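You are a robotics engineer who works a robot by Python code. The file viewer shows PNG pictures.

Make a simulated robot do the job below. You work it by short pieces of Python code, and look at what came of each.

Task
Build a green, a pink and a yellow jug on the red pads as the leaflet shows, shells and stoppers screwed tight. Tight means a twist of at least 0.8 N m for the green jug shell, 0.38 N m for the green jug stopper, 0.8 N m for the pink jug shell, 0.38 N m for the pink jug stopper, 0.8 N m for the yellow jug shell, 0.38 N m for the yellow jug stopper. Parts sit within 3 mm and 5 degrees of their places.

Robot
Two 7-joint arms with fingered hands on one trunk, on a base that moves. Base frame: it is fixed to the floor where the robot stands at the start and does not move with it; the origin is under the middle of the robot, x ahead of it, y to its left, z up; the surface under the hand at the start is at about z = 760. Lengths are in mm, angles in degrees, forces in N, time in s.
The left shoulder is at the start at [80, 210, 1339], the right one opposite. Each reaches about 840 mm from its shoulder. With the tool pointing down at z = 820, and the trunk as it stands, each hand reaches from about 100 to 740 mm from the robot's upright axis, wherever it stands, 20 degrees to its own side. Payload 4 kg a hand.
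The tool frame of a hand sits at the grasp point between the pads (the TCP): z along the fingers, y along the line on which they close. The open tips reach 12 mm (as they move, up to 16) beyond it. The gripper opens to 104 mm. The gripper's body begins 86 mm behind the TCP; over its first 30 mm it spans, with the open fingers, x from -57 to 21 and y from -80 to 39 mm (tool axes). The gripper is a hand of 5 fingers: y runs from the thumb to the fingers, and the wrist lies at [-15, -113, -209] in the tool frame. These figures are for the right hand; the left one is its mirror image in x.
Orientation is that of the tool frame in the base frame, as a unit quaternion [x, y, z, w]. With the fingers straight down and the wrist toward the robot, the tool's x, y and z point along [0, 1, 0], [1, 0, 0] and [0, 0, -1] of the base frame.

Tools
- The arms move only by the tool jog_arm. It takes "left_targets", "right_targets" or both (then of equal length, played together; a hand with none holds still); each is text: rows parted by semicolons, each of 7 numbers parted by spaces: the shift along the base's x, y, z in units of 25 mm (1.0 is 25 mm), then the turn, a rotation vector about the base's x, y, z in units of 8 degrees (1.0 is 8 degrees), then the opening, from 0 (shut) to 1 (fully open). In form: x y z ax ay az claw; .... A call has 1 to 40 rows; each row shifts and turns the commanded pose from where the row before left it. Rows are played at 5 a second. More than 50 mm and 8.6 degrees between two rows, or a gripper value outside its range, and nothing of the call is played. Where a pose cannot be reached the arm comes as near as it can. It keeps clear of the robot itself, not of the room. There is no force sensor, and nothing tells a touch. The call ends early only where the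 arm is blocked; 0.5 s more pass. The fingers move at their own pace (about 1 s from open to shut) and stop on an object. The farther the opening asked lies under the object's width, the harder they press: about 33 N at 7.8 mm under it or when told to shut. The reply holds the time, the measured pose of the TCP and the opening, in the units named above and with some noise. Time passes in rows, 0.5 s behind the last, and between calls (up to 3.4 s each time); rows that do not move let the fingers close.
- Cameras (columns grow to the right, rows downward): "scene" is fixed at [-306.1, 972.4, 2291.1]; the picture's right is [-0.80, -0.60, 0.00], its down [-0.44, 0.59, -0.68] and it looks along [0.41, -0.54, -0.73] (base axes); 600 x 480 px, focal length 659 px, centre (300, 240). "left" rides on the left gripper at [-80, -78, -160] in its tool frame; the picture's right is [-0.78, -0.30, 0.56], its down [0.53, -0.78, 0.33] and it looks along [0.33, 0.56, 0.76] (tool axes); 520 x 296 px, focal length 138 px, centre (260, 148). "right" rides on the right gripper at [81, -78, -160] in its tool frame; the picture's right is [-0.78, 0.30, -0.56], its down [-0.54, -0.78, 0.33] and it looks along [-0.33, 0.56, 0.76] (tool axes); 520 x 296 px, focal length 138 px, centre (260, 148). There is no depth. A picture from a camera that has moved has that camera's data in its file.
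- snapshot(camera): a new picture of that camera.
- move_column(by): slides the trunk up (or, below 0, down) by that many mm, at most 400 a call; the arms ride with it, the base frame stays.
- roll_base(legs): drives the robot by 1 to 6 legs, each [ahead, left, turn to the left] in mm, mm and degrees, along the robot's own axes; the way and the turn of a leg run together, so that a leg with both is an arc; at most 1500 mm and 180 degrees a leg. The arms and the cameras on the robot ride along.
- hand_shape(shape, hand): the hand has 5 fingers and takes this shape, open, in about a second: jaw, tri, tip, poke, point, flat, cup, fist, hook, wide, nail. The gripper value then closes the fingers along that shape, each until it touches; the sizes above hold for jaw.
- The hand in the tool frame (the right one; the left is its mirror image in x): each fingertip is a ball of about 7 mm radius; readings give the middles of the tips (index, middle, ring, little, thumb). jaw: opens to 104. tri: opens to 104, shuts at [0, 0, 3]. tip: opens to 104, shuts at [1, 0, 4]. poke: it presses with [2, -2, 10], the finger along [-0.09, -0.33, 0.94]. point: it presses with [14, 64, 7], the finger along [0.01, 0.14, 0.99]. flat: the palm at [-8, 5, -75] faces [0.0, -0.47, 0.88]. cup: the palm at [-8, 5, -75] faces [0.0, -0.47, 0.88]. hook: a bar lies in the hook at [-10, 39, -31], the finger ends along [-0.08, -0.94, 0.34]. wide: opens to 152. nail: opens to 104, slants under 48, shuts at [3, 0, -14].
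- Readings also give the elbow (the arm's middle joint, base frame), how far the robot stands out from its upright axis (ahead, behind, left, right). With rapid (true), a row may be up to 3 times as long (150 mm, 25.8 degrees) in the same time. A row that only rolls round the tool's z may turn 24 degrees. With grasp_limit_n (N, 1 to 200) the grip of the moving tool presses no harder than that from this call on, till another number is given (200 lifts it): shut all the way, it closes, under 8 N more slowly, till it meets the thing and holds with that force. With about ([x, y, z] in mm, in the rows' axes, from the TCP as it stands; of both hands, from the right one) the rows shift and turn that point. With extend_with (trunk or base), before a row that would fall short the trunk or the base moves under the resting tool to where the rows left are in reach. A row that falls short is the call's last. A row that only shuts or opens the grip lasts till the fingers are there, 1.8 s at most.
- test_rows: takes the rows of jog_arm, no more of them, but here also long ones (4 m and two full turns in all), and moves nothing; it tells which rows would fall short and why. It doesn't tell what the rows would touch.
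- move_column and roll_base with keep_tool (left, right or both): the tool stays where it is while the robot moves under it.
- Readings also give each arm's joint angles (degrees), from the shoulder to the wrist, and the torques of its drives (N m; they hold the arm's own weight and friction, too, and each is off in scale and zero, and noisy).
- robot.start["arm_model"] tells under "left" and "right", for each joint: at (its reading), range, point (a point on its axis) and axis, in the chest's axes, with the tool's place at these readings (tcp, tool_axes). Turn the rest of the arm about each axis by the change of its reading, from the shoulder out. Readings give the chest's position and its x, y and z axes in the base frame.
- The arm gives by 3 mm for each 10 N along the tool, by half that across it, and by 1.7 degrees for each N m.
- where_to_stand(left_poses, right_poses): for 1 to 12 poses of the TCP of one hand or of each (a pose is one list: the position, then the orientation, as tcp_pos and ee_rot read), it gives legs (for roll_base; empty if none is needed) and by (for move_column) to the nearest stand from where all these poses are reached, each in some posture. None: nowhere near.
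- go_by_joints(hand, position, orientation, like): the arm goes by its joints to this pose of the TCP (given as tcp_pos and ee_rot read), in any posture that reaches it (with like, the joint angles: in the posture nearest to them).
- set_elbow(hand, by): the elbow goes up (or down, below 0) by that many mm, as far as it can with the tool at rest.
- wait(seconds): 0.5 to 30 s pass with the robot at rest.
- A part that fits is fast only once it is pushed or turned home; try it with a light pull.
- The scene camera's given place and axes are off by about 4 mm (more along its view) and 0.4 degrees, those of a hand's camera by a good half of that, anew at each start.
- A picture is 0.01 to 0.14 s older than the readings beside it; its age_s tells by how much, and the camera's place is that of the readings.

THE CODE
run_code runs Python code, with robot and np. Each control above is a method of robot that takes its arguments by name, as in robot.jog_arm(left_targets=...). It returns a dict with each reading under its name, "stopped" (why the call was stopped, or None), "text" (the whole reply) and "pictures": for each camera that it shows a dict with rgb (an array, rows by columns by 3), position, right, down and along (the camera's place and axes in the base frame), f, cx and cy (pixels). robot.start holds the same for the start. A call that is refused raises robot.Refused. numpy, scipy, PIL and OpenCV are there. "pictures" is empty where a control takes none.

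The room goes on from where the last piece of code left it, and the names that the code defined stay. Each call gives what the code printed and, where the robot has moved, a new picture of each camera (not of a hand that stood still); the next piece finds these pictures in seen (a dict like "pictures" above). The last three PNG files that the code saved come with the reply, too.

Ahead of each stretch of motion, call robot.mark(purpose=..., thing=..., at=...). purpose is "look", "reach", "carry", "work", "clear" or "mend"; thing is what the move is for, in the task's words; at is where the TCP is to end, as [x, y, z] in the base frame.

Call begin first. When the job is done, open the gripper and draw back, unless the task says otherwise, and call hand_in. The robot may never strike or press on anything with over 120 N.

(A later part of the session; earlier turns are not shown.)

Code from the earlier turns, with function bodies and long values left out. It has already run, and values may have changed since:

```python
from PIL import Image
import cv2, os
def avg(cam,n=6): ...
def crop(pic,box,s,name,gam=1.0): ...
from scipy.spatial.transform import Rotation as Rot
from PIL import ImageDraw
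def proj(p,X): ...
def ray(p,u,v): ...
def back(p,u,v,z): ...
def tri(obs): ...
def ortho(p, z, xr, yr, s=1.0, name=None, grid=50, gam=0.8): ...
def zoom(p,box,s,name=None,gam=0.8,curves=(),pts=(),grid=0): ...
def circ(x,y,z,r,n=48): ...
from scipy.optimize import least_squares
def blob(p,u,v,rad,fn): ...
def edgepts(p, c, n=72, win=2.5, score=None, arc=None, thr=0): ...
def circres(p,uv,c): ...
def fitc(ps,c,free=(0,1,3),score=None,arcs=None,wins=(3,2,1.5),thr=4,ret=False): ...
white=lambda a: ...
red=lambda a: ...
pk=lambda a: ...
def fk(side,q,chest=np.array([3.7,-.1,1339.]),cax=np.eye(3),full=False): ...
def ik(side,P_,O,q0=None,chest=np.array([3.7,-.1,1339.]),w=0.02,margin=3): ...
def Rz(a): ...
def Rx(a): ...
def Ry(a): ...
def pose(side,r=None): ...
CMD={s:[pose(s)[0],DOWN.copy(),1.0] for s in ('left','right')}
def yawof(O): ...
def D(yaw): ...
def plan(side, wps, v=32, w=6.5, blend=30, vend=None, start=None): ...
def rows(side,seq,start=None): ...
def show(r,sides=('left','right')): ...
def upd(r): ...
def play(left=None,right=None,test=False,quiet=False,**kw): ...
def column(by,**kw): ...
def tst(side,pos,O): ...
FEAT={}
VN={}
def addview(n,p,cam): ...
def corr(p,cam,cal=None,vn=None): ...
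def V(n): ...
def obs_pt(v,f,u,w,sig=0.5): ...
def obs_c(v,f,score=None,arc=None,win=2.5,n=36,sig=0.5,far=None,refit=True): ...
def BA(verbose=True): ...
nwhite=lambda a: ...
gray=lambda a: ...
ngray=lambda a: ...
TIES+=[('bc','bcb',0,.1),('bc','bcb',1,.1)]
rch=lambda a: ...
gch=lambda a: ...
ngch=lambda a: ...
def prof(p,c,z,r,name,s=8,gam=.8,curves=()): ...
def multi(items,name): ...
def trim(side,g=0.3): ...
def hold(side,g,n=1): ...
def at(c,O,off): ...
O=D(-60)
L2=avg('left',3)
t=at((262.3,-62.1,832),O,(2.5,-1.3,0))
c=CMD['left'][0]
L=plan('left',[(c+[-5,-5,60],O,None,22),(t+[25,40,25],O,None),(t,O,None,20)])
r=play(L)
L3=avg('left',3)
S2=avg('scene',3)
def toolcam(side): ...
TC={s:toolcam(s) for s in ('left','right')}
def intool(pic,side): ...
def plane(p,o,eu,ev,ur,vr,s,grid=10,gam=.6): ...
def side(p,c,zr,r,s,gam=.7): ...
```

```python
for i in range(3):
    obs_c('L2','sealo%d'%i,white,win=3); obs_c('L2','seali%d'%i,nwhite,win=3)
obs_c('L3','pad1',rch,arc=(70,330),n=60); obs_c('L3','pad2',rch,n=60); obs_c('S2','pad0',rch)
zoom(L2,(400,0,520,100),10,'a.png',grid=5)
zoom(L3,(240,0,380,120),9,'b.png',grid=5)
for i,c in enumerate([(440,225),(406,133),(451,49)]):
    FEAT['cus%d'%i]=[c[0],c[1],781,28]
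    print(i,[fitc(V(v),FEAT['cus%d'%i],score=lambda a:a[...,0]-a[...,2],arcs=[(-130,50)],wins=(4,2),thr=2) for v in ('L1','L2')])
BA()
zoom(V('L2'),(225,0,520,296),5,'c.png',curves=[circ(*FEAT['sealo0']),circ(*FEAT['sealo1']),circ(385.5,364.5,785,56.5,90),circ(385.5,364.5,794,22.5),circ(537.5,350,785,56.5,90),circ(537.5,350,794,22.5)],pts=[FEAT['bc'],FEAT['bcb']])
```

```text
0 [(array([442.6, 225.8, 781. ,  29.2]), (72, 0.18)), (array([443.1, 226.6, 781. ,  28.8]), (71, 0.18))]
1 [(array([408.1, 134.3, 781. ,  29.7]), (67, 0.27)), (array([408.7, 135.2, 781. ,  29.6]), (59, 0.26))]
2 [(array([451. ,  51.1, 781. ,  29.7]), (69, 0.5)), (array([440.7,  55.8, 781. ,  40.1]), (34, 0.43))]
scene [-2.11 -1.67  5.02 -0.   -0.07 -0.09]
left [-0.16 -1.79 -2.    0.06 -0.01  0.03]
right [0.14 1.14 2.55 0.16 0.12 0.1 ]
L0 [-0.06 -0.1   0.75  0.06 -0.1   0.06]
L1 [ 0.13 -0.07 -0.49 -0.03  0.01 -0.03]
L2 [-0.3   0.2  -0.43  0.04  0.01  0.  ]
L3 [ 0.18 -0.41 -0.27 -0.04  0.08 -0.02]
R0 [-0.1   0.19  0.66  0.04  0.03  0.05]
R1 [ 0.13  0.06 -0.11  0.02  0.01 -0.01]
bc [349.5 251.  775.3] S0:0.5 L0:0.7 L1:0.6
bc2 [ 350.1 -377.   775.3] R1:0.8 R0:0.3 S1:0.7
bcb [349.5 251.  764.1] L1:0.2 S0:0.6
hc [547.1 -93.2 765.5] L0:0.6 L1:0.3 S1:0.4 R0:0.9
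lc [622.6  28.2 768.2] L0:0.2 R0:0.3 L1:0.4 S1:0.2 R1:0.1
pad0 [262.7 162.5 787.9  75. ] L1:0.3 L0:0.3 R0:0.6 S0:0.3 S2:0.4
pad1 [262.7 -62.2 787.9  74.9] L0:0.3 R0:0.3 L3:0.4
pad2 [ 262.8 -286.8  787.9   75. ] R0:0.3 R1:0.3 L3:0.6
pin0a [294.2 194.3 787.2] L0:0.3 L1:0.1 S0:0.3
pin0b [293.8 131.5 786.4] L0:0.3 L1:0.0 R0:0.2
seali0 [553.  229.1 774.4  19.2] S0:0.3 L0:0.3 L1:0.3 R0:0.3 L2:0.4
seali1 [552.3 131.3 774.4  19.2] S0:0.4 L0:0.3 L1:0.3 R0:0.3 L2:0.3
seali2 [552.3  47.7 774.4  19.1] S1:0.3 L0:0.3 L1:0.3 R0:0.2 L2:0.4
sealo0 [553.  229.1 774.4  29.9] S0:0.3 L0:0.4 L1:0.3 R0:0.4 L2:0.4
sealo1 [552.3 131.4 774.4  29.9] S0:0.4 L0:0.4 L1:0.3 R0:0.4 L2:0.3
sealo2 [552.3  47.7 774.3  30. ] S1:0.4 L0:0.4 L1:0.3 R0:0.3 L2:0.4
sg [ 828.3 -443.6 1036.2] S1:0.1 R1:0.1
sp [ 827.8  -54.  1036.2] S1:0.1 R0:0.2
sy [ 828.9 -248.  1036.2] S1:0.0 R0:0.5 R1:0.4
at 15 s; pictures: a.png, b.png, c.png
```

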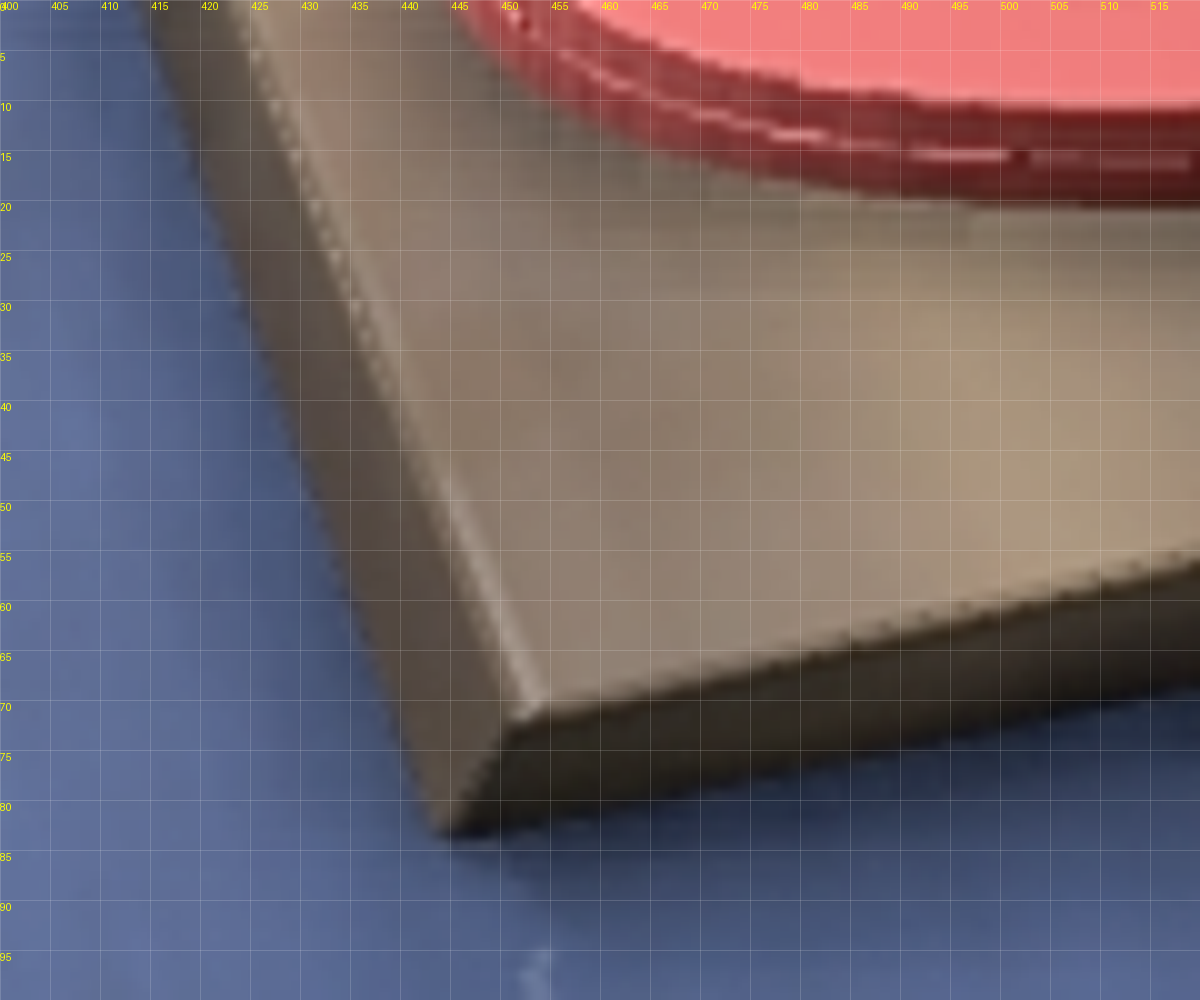

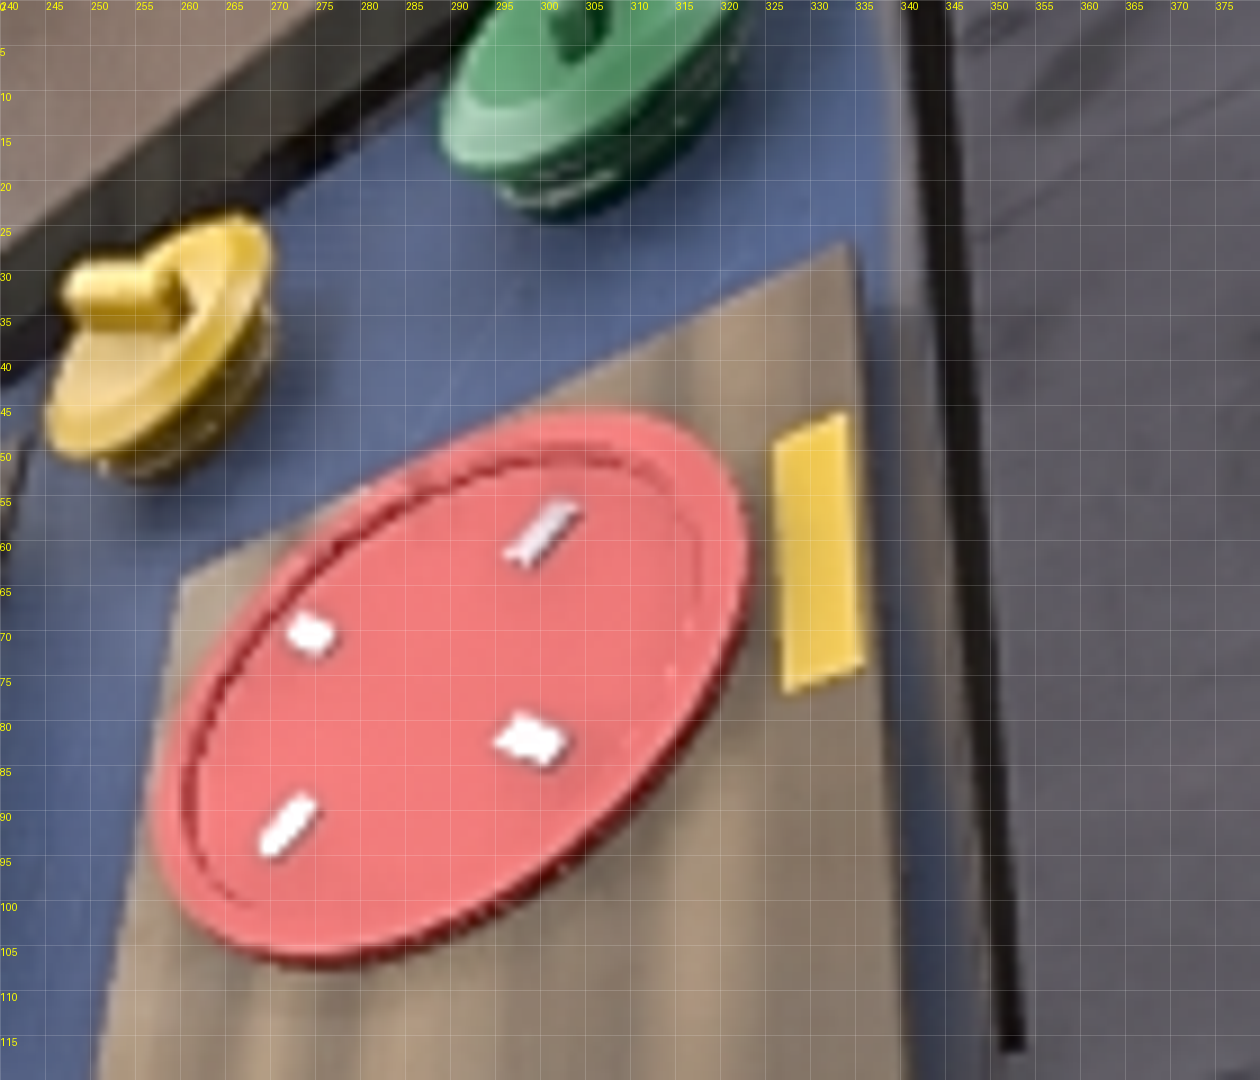

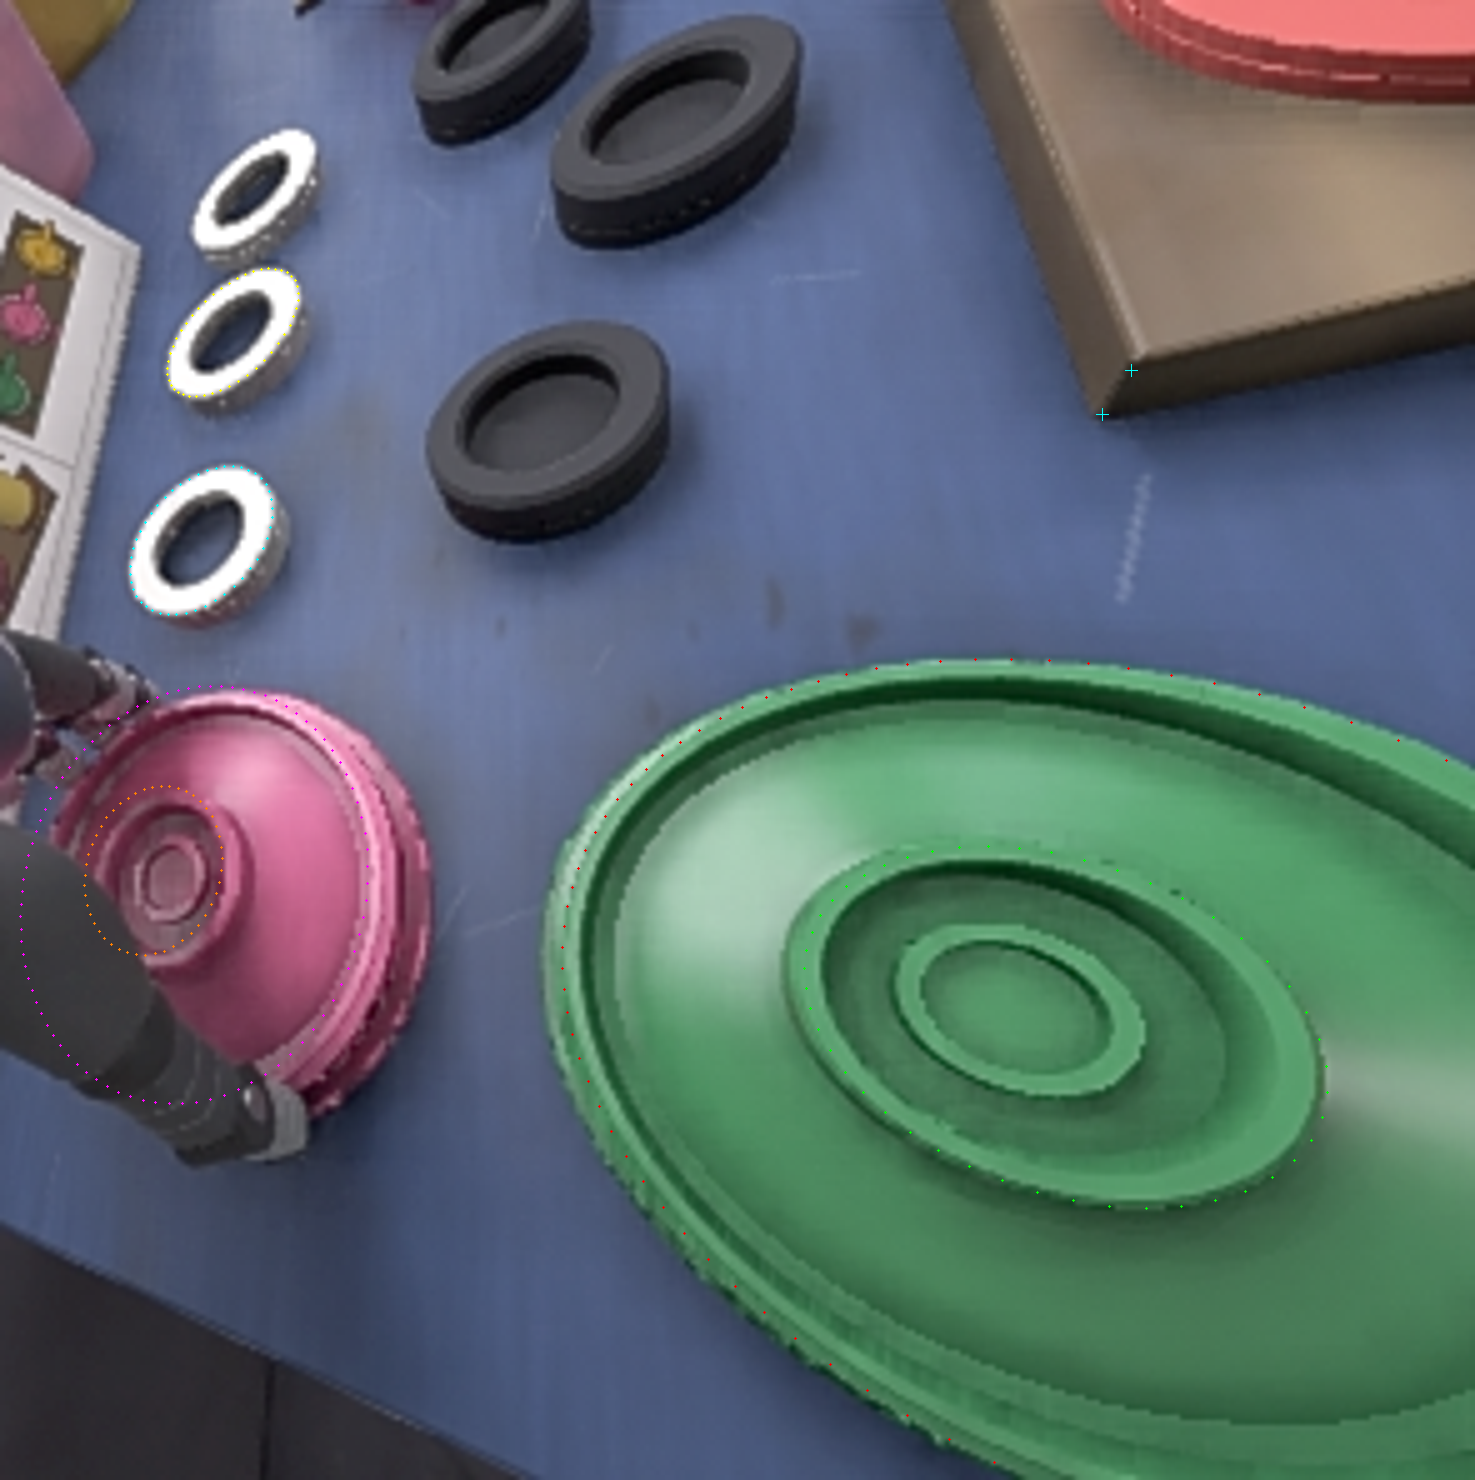

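```python
obs_pt('L2','bc',451.3,72.3);obs_pt('L2','bcb',444,83.8);obs_pt('L3','bc2',260,64.3)
grn=lambda a:a[...,1]-a[...,2]; 
# inner edge of thread ring's top: bright outside, dark inside (far side)
FEAT['gri']=[385.5,364.5,785,53.5];FEAT['pri']=[537.5,350,785,53.5];FEAT['yri']=[240,371,785,53.5]
FEAT['gbi']=[385.5,364.5,794,20];FEAT['pbi']=[537.5,350,794,20];FEAT['ybi']=[240,371,794,20]
obs_c('L2','gri',ngch,arc=(-160,60),win=3,n=60);obs_c('L1','gri',ngch,arc=(-160,30),win=3,n=60);obs_c('S0','gri',ngch,far=75,win=1.5,refit=False)
nrch=lambda a:-a[...,0]
obs_c('L1','pri',nrch,far=85,win=2);obs_c('S0','pri',nrch,far=75,win=1.5,refit=False);obs_c('R0','pri',nrch,far=70,win=2,refit=False)
obs_c('L2','gbi',ngch,win=3);obs_c('L1','gbi',ngch,win=2);obs_c('S0','gbi',ngch,far=75,refit=False)
obs_c('L1','pbi',nrch,far=90,win=2);obs_c('S0','pbi',nrch,far=75,refit=False)
obs_c('S0','yri',nrch,far=75,win=2);obs_c('S0','ybi',nrch,far=75,win=2)
for a in 'gpy':
    TIES+=[(a+'ri',a+'bi',0,.1),(a+'ri',a+'bi',1,.1)]
    if a!='g': TIES+=[('g'+f,a+f,k,.1) for f in('ri','bi') for k in (2,3)]
BA()
p=V('L2')
print('in grip ring',fitc(p,[532,351,FEAT['gri'][2],FEAT['gri'][3]],free=(0,1),score=nrch,arcs=[(-130,0)],wins=(3,2)))
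print('in grip boss',fitc(p,[532,351,FEAT['gbi'][2],FEAT['gbi'][3]],free=(0,1),score=nrch,arcs=[(-180,20)],wins=(3,2)))
c=FEAT['pri']
zoom(V('L1'),(252,146,328,226),16,'a.png',curves=[circ(*FEAT['pri'],90),circ(*c[:2],764,62.5,90),circ(*c[:2],771,62.5,90),circ(*FEAT['pbi'])])
c=FEAT['yri']
zoom(V('S0'),(240,388,304,446),18,'b.png',curves=[circ(*FEAT['yri'],90),circ(*c[:2],764,62.5,90),circ(*c[:2],771,62.5,90),circ(*FEAT['ybi'])])
```

```text
scene [-2.6  -1.17  5.15  0.02 -0.06 -0.06]
left [-0.01 -1.67 -2.24  0.08 -0.08  0.06]
right [0.31 1.37 2.51 0.17 0.1  0.15]
L0 [-0.02 -0.17  0.74  0.09 -0.08  0.05]
L1 [ 0.15 -0.12 -0.24 -0.01  0.   -0.05]
L2 [-0.29  0.31 -0.9   0.01 -0.05  0.03]
L3 [ 0.16 -0.38 -0.1  -0.06  0.09 -0.01]
R0 [0.01 0.24 0.65 0.05 0.03 0.06]
R1 [ 0.06  0.06 -0.1   0.01  0.   -0.01]
bc [349.9 251.  777.2] S0:0.4 L0:0.7 L1:1.3 L2:0.2
bc2 [ 350.1 -376.5  777.3] R1:0.7 R0:0.0 S1:0.4 L3:0.9
bcb [349.9 251.  762.8] L1:0.9 S0:0.3 L2:0.3
gbi [385.1 363.9 791.1  20.4] L2:0.6 L1:0.6 S0:0.2
gri [385.1 363.9 780.7  54.4] L2:0.3 L1:0.3 S0:0.3
hc [547.2 -93.1 765.7] L0:0.7 L1:0.3 S1:0.4 R0:1.0
lc [622.8  28.2 768.5] L0:0.2 R0:0.3 L1:0.4 S1:0.3 R1:0.1
pad0 [262.9 162.7 787.9  75. ] L1:0.3 L0:0.3 R0:0.6 S0:0.3 S2:0.4
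pad1 [262.8 -62.  787.9  74.9] L0:0.3 R0:0.3 L3:0.4
pad2 [ 262.8 -286.5  787.9   75. ] R0:0.3 R1:0.3 L3:0.6
pbi [538.2 348.9 791.1  20.4] L1:0.3 S0:0.2
pin0a [294.5 194.4 787.2] L0:0.3 L1:0.1 S0:0.3
pin0b [294.1 131.7 786.4] L0:0.2 L1:0.0 R0:0.3
pri [538.1 348.9 780.6  54.3] L1:0.2 S0:0.2 R0:0.3
seali0 [553.2 229.1 774.5  19.2] S0:0.3 L0:0.3 L1:0.3 R0:0.3 L2:0.4
seali1 [552.5 131.4 774.6  19.2] S0:0.4 L0:0.3 L1:0.3 R0:0.3 L2:0.3
seali2 [552.5  47.7 774.6  19.1] S1:0.3 L0:0.3 L1:0.3 R0:0.2 L2:0.4
sealo0 [553.2 229.1 774.5  30. ] S0:0.3 L0:0.4 L1:0.3 R0:0.4 L2:0.4
sealo1 [552.5 131.4 774.5  30. ] S0:0.4 L0:0.4 L1:0.3 R0:0.4 L2:0.4
sealo2 [552.5  47.7 774.5  30. ] S1:0.4 L0:0.4 L1:0.3 R0:0.3 L2:0.4
sg [ 828.2 -443.8 1036.3] S1:0.1 R1:0.1
sp [ 828.   -54.3 1036.3] S1:0.1 R0:0.2
sy [ 829.  -248.3 1036.3] S1:0.0 R0:0.5 R1:0.4
ybi [237.9 372.2 791.1  20.4] S0:0.3
yri [237.9 372.3 780.6  54.4] S0:0.3
in grip ring (array([535. , 352.4, 780.7,  54.4]), (66, 0.25))
in grip boss (array([535.5, 352.3, 791.1,  20.4]), (68, 0.24))
at 15 s; pictures: a.png, b.png
```

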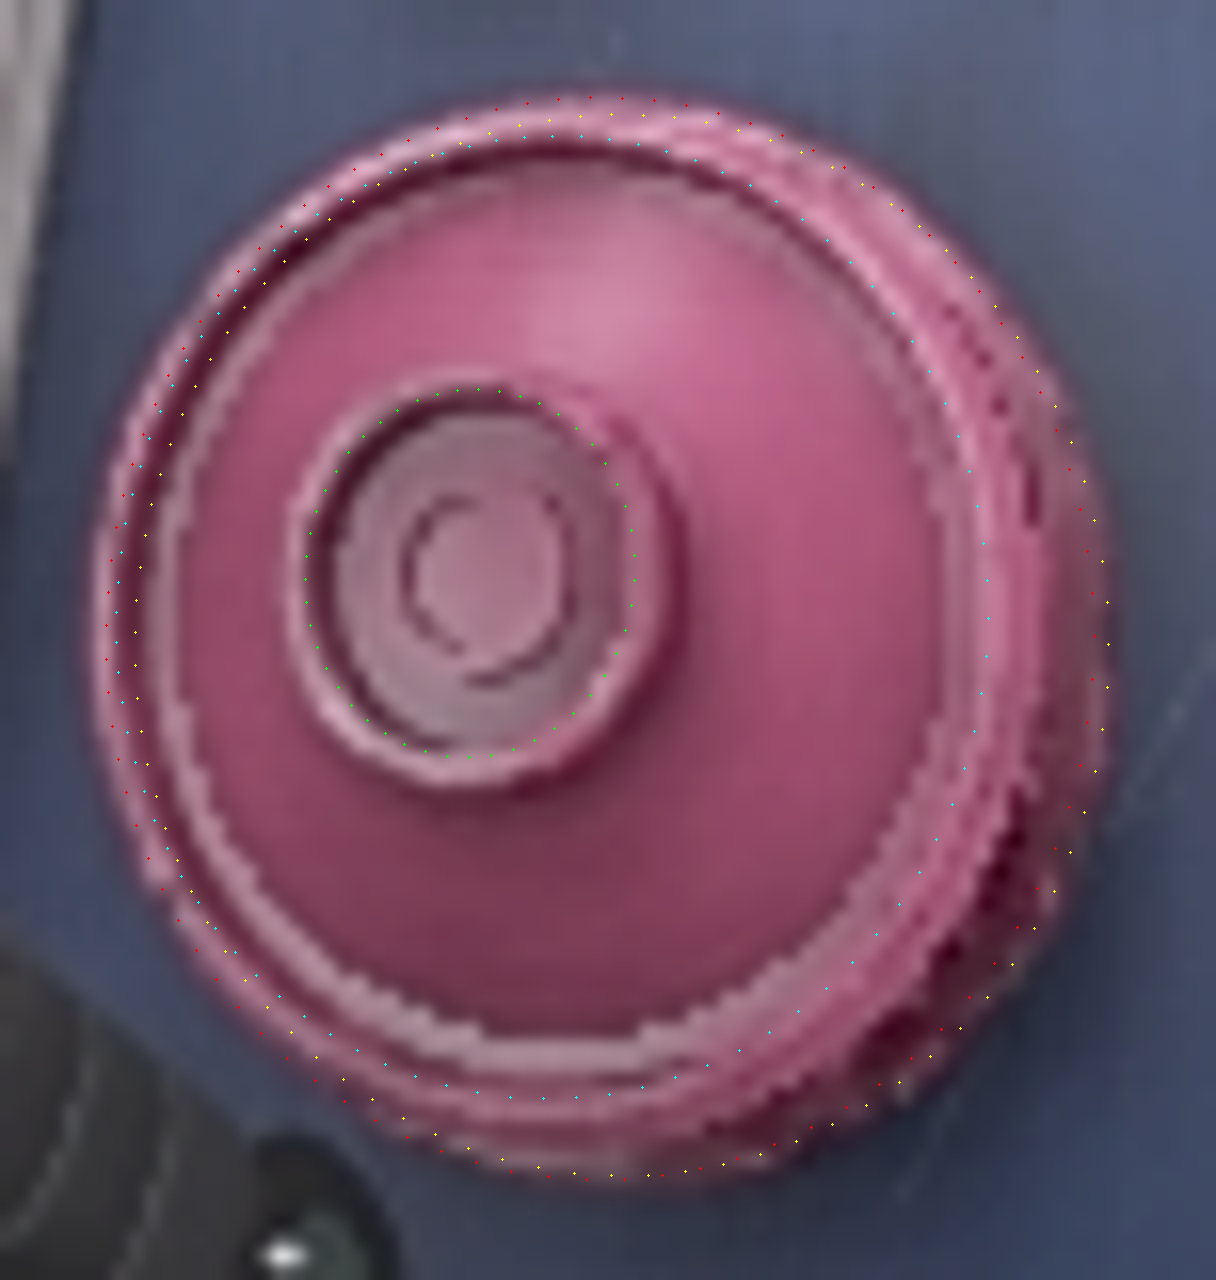

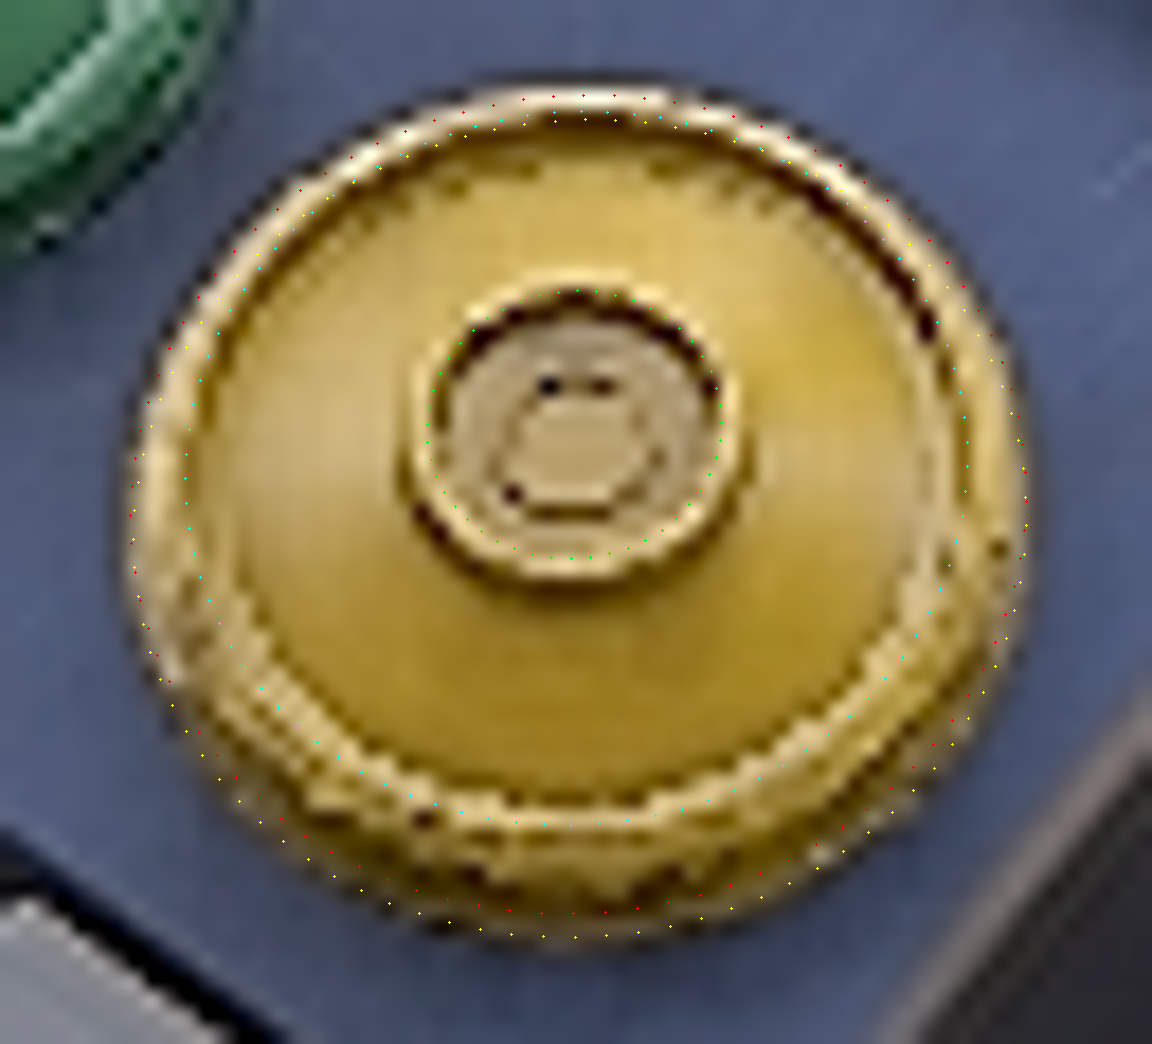

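```python
ZT=762.8
def frame(n):
    n=np.array(n,float);n/=np.linalg.norm(n); a=np.cross([0,0,1],n); s=np.linalg.norm(a)
    return Rot.from_rotvec(a/s*np.arctan2(s,n[2])).as_matrix() if s>1e-9 else np.eye(3)
def local(p,o,F):
    q=dict(p); q['position']=F.T@(p['position']-o)
    for k in ('right','down','along'): q[k]=F.T@p[k]
    return q
def tF(x): return Rot.from_rotvec(np.radians([x[3],x[4],0])).as_matrix()
def fitmodel(views,x0,rings,free=(0,1,2,3,4),wins=(3,2,1.5),prior=None,thr=3):
    # rings: (z,r,score,far,[arc]) in the part's frame; x=(x,y,z,rx,ry)
    x=np.array(x0,float); free=list(free); x00=x.copy()
    for w in wins:
        E=[]
        for vi,p in enumerate(views):
            q=local(p,x[:3],tF(x)); a=np.degrees(np.arctan2(-q['position'][1],-q['position'][0]))
            for rg in rings:
                z,r,sc,far=rg[:4]
                if len(rg)>4 and vi not in rg[4]: continue
                arc=None if far is None else (far if isinstance(far,tuple) else ((a-far,a+far) if far>0 else (a+180+far,a+180-far)))
                e=edgepts(q,(0,0,z,r),n=48,win=w,score=sc,arc=arc,thr=thr)
                if len(e): E.append((p,e,(0,0,z,r),p['f']/np.linalg.norm(q['position']-[0,0,z])))
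        def fun(y):
            xx=x.copy();xx[free]=y
            res=[circres(local(p,xx[:3],tF(xx)),e,c)*k/0.4 for p,e,c,k in E]
            res=[np.sign(r)*np.sqrt(2*np.log1p(r*r/2)) for r in res]
            if prior is not None: res.append(np.atleast_1d(prior(xx)))
            return np.concatenate(res)
        r=least_squares(fun,x[free]); x[free]=r.x
    return x,(len(r.fun),round(float(np.sqrt(np.mean(r.fun**2))),2))
def mcurves(x,rings,n=72): return [circ(0,0,rg[0],rg[1],n)@tF(x).T+x[:3] for rg in rings]
nblue=lambda a:a[...,0]-a[...,2]
PB=[(17.9,54.4,nrch,70),(28.3,20.4,nrch,80),(0.5,62.5,nblue,-70),(17.9,57.3,nblue,50)]
x,i=fitmodel([V('S0')],(538,349,ZT,0,0),PB,free=(0,1,3,4)); print('check',x,i)
def low(x):
    return (circ(0,0,0,62.5,90)@tF(x).T+x[:3])[:,2].min()
for x0 in [(411,232,775,-3,-10),(411,232,775,-6,-12),(408,235,777,0,-13)]:
    x,i=fitmodel([V('S2')],x0,PB,prior=lambda x:(low(x)-ZT)/0.3); print(x,i,tF(x)[:,2]*100)
zoom(V('S2'),(222,308,292,372),16,'a.png',curves=mcurves(x,PB)+[circ(443,226,781,29)])
```

```text
check [538.4 348.9 762.8  -0.4  -1.4] (192, 0.51)
[414.6 229.6 779.4  -6.3 -14. ] (185, 0.69) [-24.2  10.8  96.4]
[414.6 229.6 779.4  -6.2 -14. ] (185, 0.68) [-24.2  10.7  96.4]
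[414.6 229.6 779.5  -6.2 -14.1] (184, 0.68) [-24.3  10.8  96.4]
at 15 s; pictures: a.png
```

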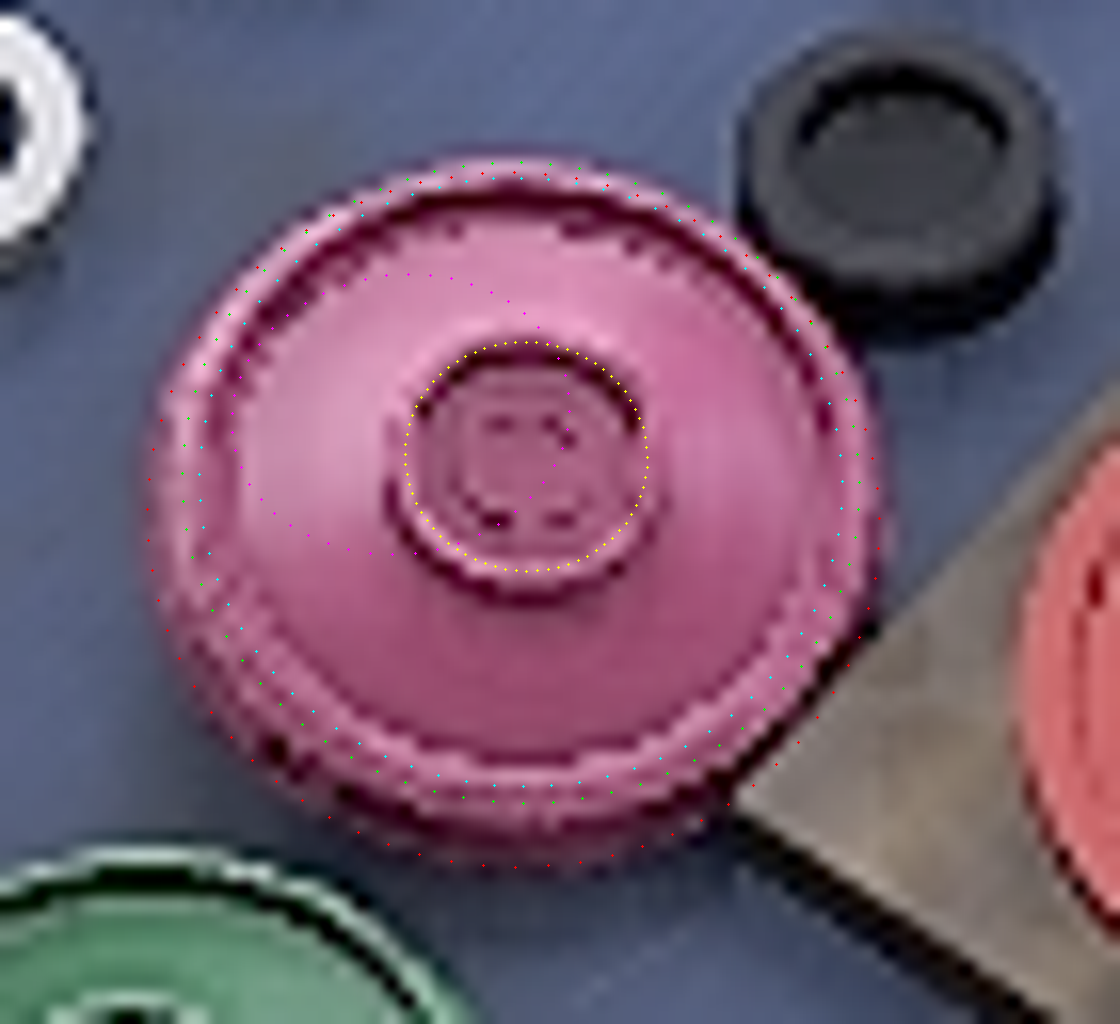

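```python
XB=x.copy()
robot.mark(purpose='mend',thing='pink jug base',at=[409,229,793])
trim('left',0.3)
G=Rx(1.0)
def basegrip(x,yaw,h,xc=5):
    F=tF(x); O=F@D(yaw)@G.T
    return x[:3]+F@[0,0,h]-O@np.array([xc,0,1.3]),O
g,O=basegrip(XB,-48,13+65)
L=plan('left',[((300,40,880),D(-55),0.8),(g,O,0.88)])
play(L,test=True)
r=play(L); print(r['left_fingertips'])
L4=avg('left',3); addview('L4',L4,'left'); addview('S3',avg('scene',3),'scene')
x,i=fitmodel([V('L4'),V('S2')],XB,PB); print(x,i,low(x))
zoom(V('L4'),(200,100,380,260),8,'a.png',curves=mcurves(x,PB)+[circ(*FEAT['sealo1']),circ(*FEAT['sealo2'])])
```

```text
13 rows; every row is in reach
left fingertips at the last pose, as now bent (base frame): [[422.0, 192.0, 865.0], [435.0, 203.0, 867.0], [446.0, 214.0, 873.0], [453.0, 227.0, 890.0], [357.0, 275.0, 838.0]]
t 17.9 stopped: None
left tcp [391.4 235.2 856.2] yaw -48.8 err [-0.2  0.4  0.8] rot err [-0.  -0.1  0.1] grip 133.0 
   q [31.1, -6.5, 4.8, 103.4, 51.8, -84.9, -85.2] elbow [33.4, 181.8, 971.6] 
   tq [0.12, 2.87, 0.16, 4.07, 1.18, 0.5, -0.07]
chest [3.1, 0.1, 1268.8] base [1.5, 0.6, 0.1]
[[-5.7, 73.2, -5.6], [10.7, 73.9, -5.5], [28.1, 74.3, -9.3], [43.3, 71.4, -29.6], [-0.1, -74.0, -6.5]]
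[414.8 228.8 777.8  -5.5 -14.1] (363, 0.87) 761.4745688261847
at 18 s; pictures: scene, left, a.png
```

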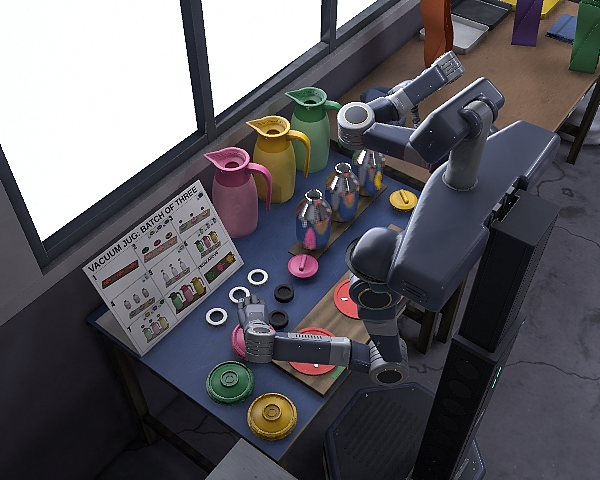

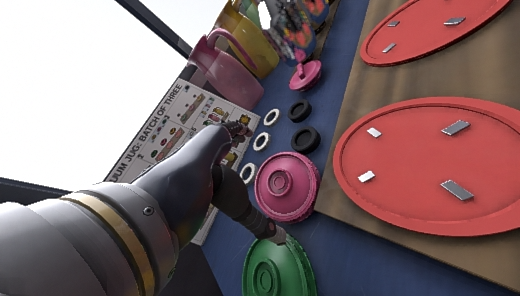

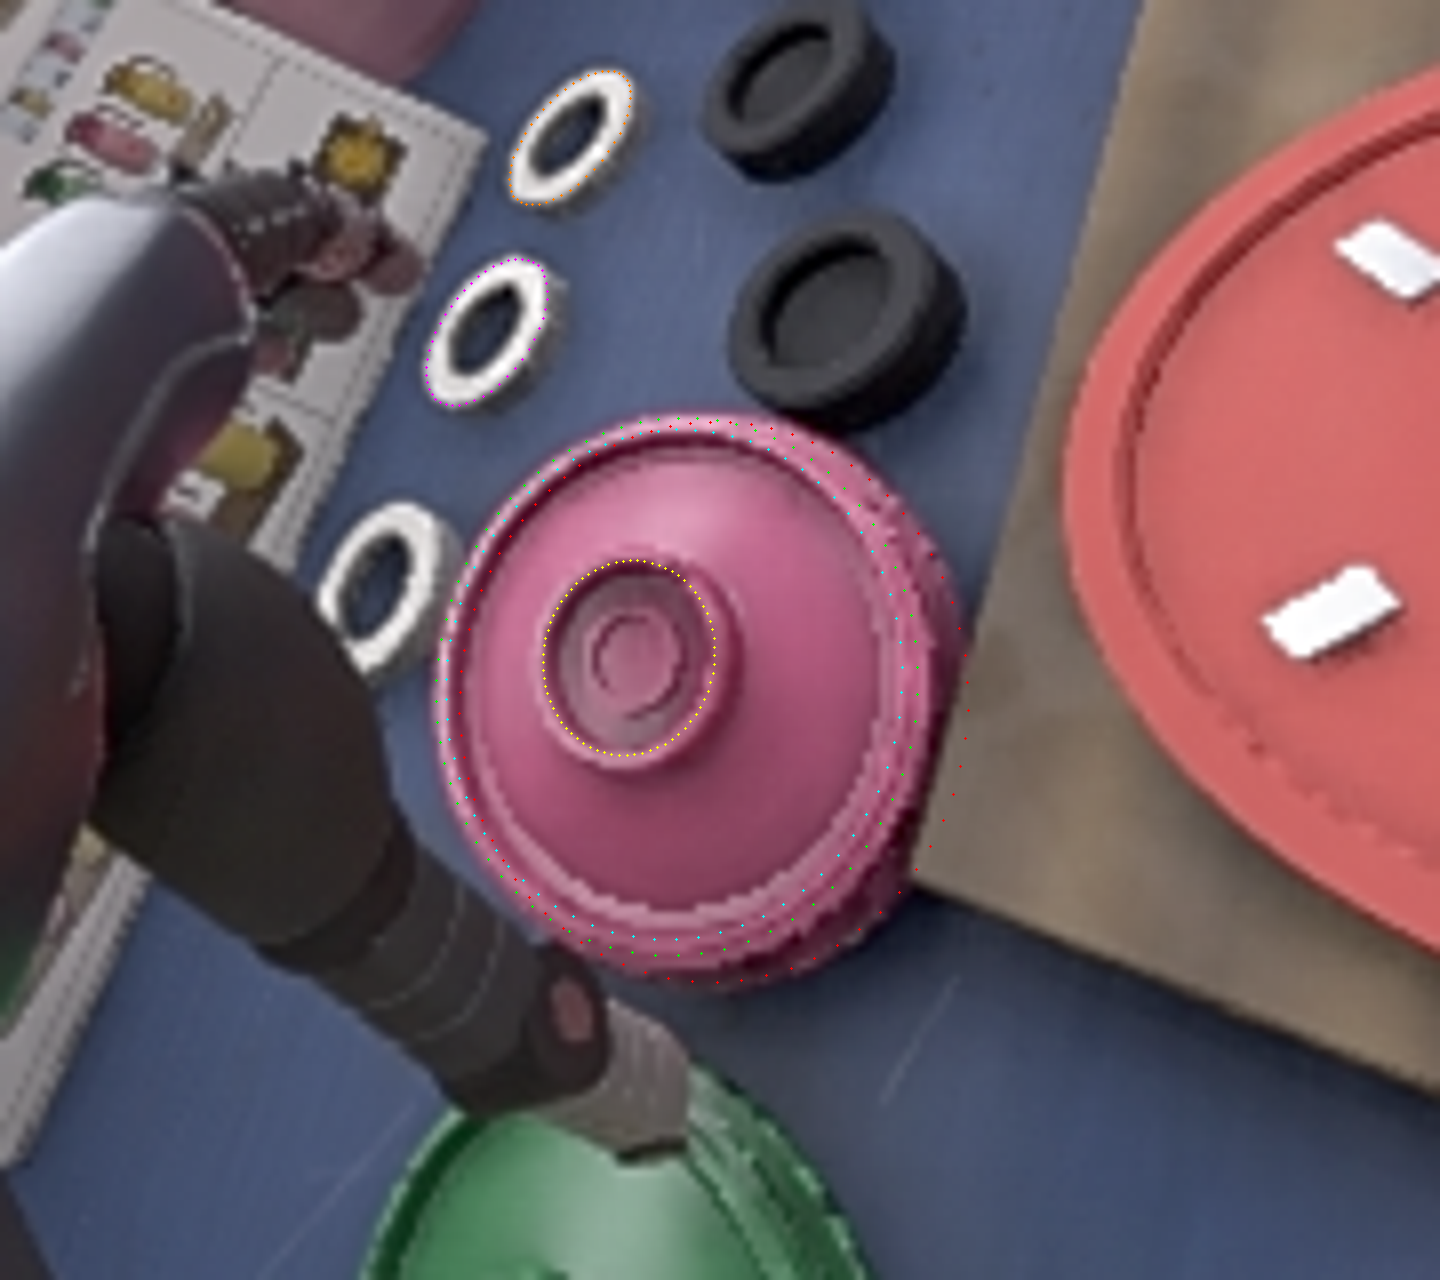

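```python
for i in (1,2): obs_c('L4','sealo%d'%i,white); obs_c('L4','seali%d'%i,nwhite)
obs_c('L4','pad0',rch,n=60)
BA(False); print(VN['L4'])
x,i=fitmodel([V('L4'),V('S2')],XB,PB,prior=lambda x:(low(x)-ZT)/1.0); print(x,i,low(x)); XB=x.copy()
g,O=basegrip(XB,-48,12)
L=plan('left',[(g,O,0.88,16)])
play(L)
r=play(hold('left',0.55),grasp_limit_n=14)
print(r['left_fingertips'])
L5=avg('left',3); addview('L5',L5,'left')
PBT=[(17.9,54.4,nrch,(-140,-20)),(28.3,20.4,nrch,(-170,0)),(0.5,62.5,nblue,(-150,-80)),(17.9,54.4,None,(150,220))]
x,i=fitmodel([V('L5')],XB,PBT[:2],free=(0,1)); print(x,i)
zoom(V('L5'),(215,115,335,245),10,'a.png',curves=mcurves(x,PB))
```

```text
[-0.3  0.2 -0.  -0.   0.  -0. ]
[414.4 229.1 778.2  -5.5 -13.8] (364, 0.86) 762.222596018708
t 19.6 stopped: None
left tcp [407.3 226.9 789.7] yaw -48.8 err [-0.3 -0.1 -0.8] rot err [-0.4  0.1 -0. ] grip 133.0 
   q [29.2, -5.7, 2.9, 90.4, 52.3, -74.4, -92.5] elbow [36.6, 186.6, 974.0] 
   tq [0.36, 3.4, 0.47, 3.83, 1.32, 0.3, -0.12]
chest [3.3, 0.1, 1268.8] base [1.5, 0.6, 0.1]
t 20.9 stopped: None
left tcp [406.2 226.9 790.9] yaw -48.7 err [-1.4 -0.1  0.4] rot err [0.2 0.3 0.2] grip 110.7 
   q [29.0, -5.8, 2.8, 90.9, 51.6, -74.4, -91.9] elbow [36.6, 186.6, 974.0] 
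   tq [0.09, 3.51, 0.19, 3.68, 0.98, 0.09, -0.05]
chest [3.0, 0.0, 1268.8] base [1.5, 0.6, 0.1]
[[-6.0, 61.9, 1.1], [10.7, 62.7, 2.8], [28.3, 58.2, -0.4], [42.7, 52.9, -16.5], [-1.1, -63.2, 0.0]]
[411.  230.5 778.2  -5.5 -13.8] (93, 1.17)
at 21 s; pictures: scene, left, a.png
```

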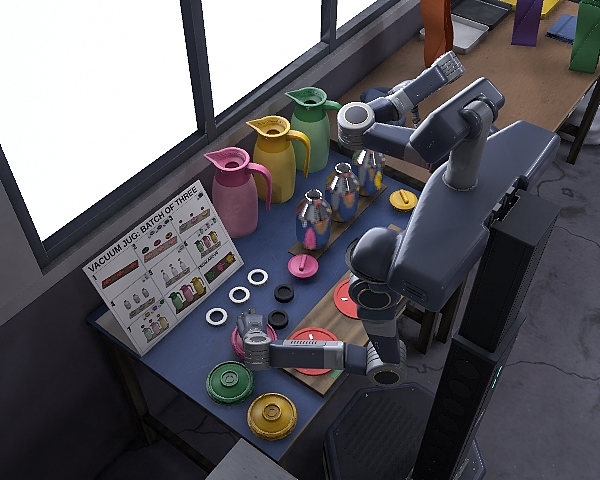

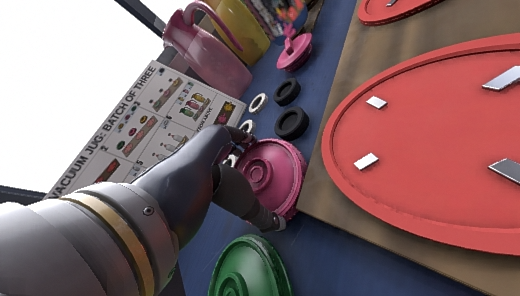

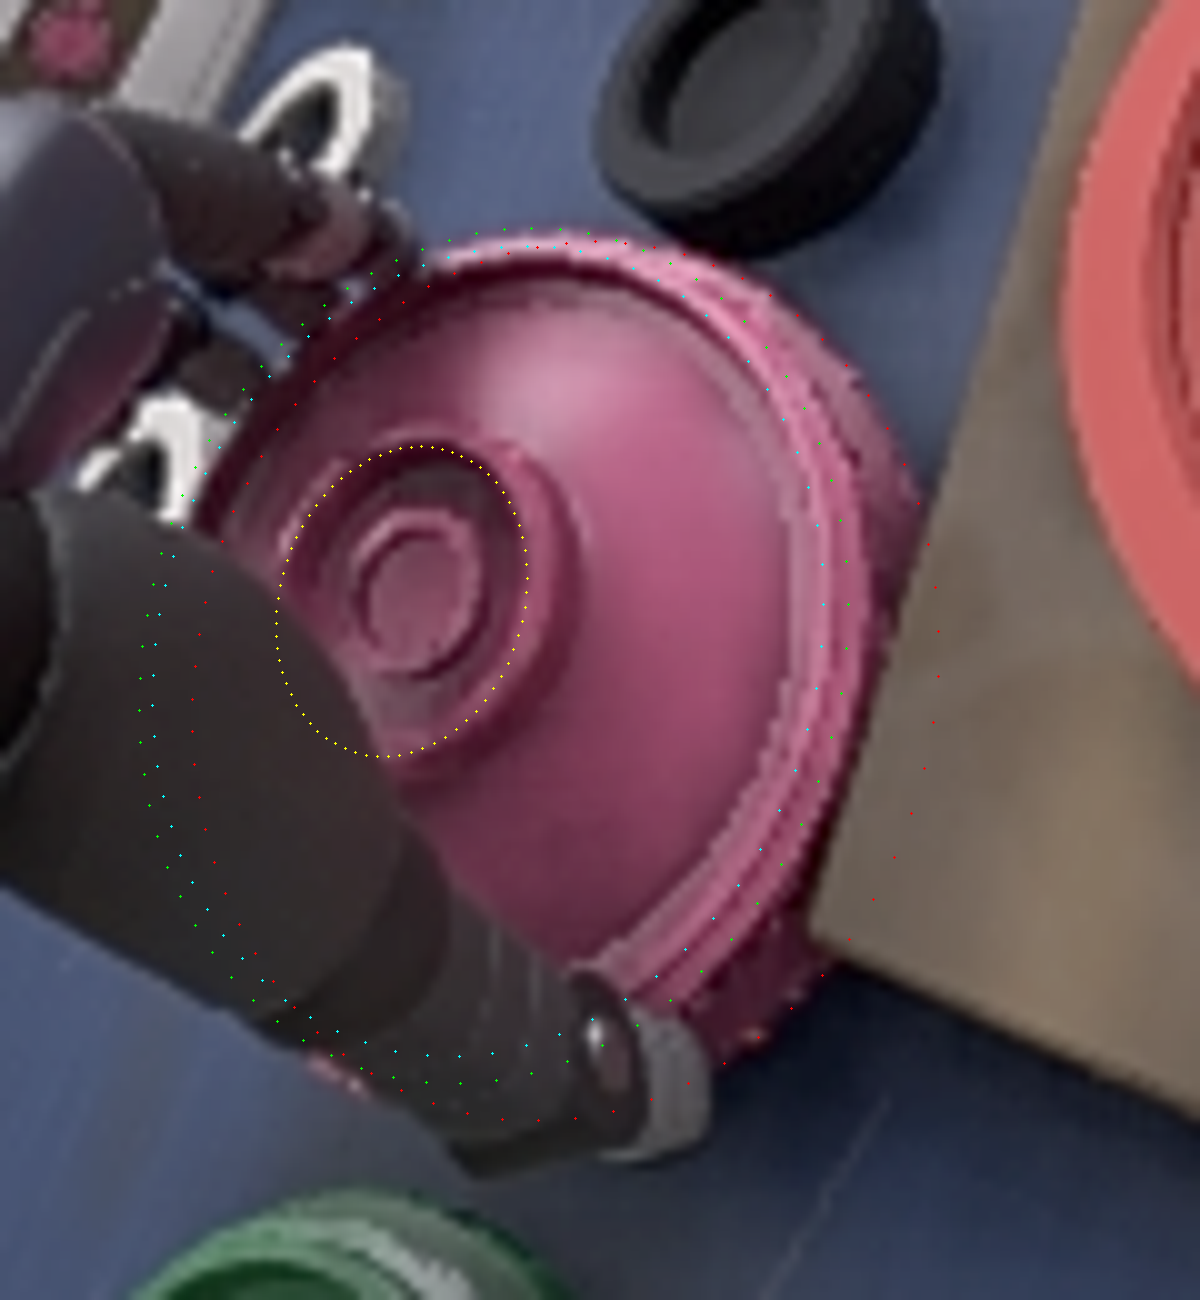

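```python
gc=FEAT['gri'][:2]
for nm,c,sc in [('domefoot',(49.5,773),None),('small in',(9,787),None),('small out',(11.5,787),None),('boss out',(23.3,791),None)]:
    for z in (c[1]-2,c[1]+1):
        print(nm,fitc([V('L2'),V('L1')],(gc[0],gc[1],z,c[0]),free=(2,3),score=sc,wins=(2,1.5,1.2)),fitc([V('L1')],(*FEAT['pri'][:2],z,c[0]),free=(2,3),score=sc,wins=(1.5,1.2,1.2)))
for i in (2,): obs_c('L5','sealo%d'%i,white,win=3); obs_c('L5','seali%d'%i,nwhite,win=3)
obs_c('L5','pad0',rch,n=60,win=4); obs_pt('L5','bc',296.3,208.6)
BA(False); print(VN['L5'])
multi([ortho(local(V(v),XB[:3],tF(XB)),17.9,(-75,75),(-75,75),5.5,grid=10) for v in ('L4','L5')],'a.png')
```

```text
domefoot (array([385.2, 363.9, 773.5,  49.1]), (121, 0.18)) (array([538.2, 348.8, 775.2,  48.7]), (46, 0.26))
domefoot (array([385.2, 363.9, 773.6,  49.1]), (121, 0.18)) (array([538.2, 348.8, 775.2,  48.7]), (47, 0.26))
small in (array([385.2, 363.9, 787.5,   9. ]), (143, 0.1)) (array([538.2, 348.8, 783.9,   9.3]), (72, 0.43))
small in (array([385.2, 363.9, 787.5,   9. ]), (143, 0.1)) (array([538.2, 348.8, 783.9,   9.3]), (72, 0.43))
small out (array([385.2, 363.9, 787.7,  11.6]), (144, 0.12)) (array([538.2, 348.8, 783.9,   9.3]), (72, 0.4))
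small out (array([385.2, 363.9, 787.7,  11.6]), (144, 0.13)) (array([538.2, 348.8, 784.5,   9.6]), (63, 0.47))
boss out (array([385.2, 363.9, 789.4,  23.6]), (132, 0.33)) (array([538.2, 348.8, 787.8,  22. ]), (70, 0.4))
boss out (array([385.2, 363.9, 789.4,  23.6]), (132, 0.34)) (array([538.2, 348.8, 787.8,  22. ]), (70, 0.37))
[-0.5 -0.1  0.1  0.   0.   0. ]
at 21 s; pictures: a.png
```

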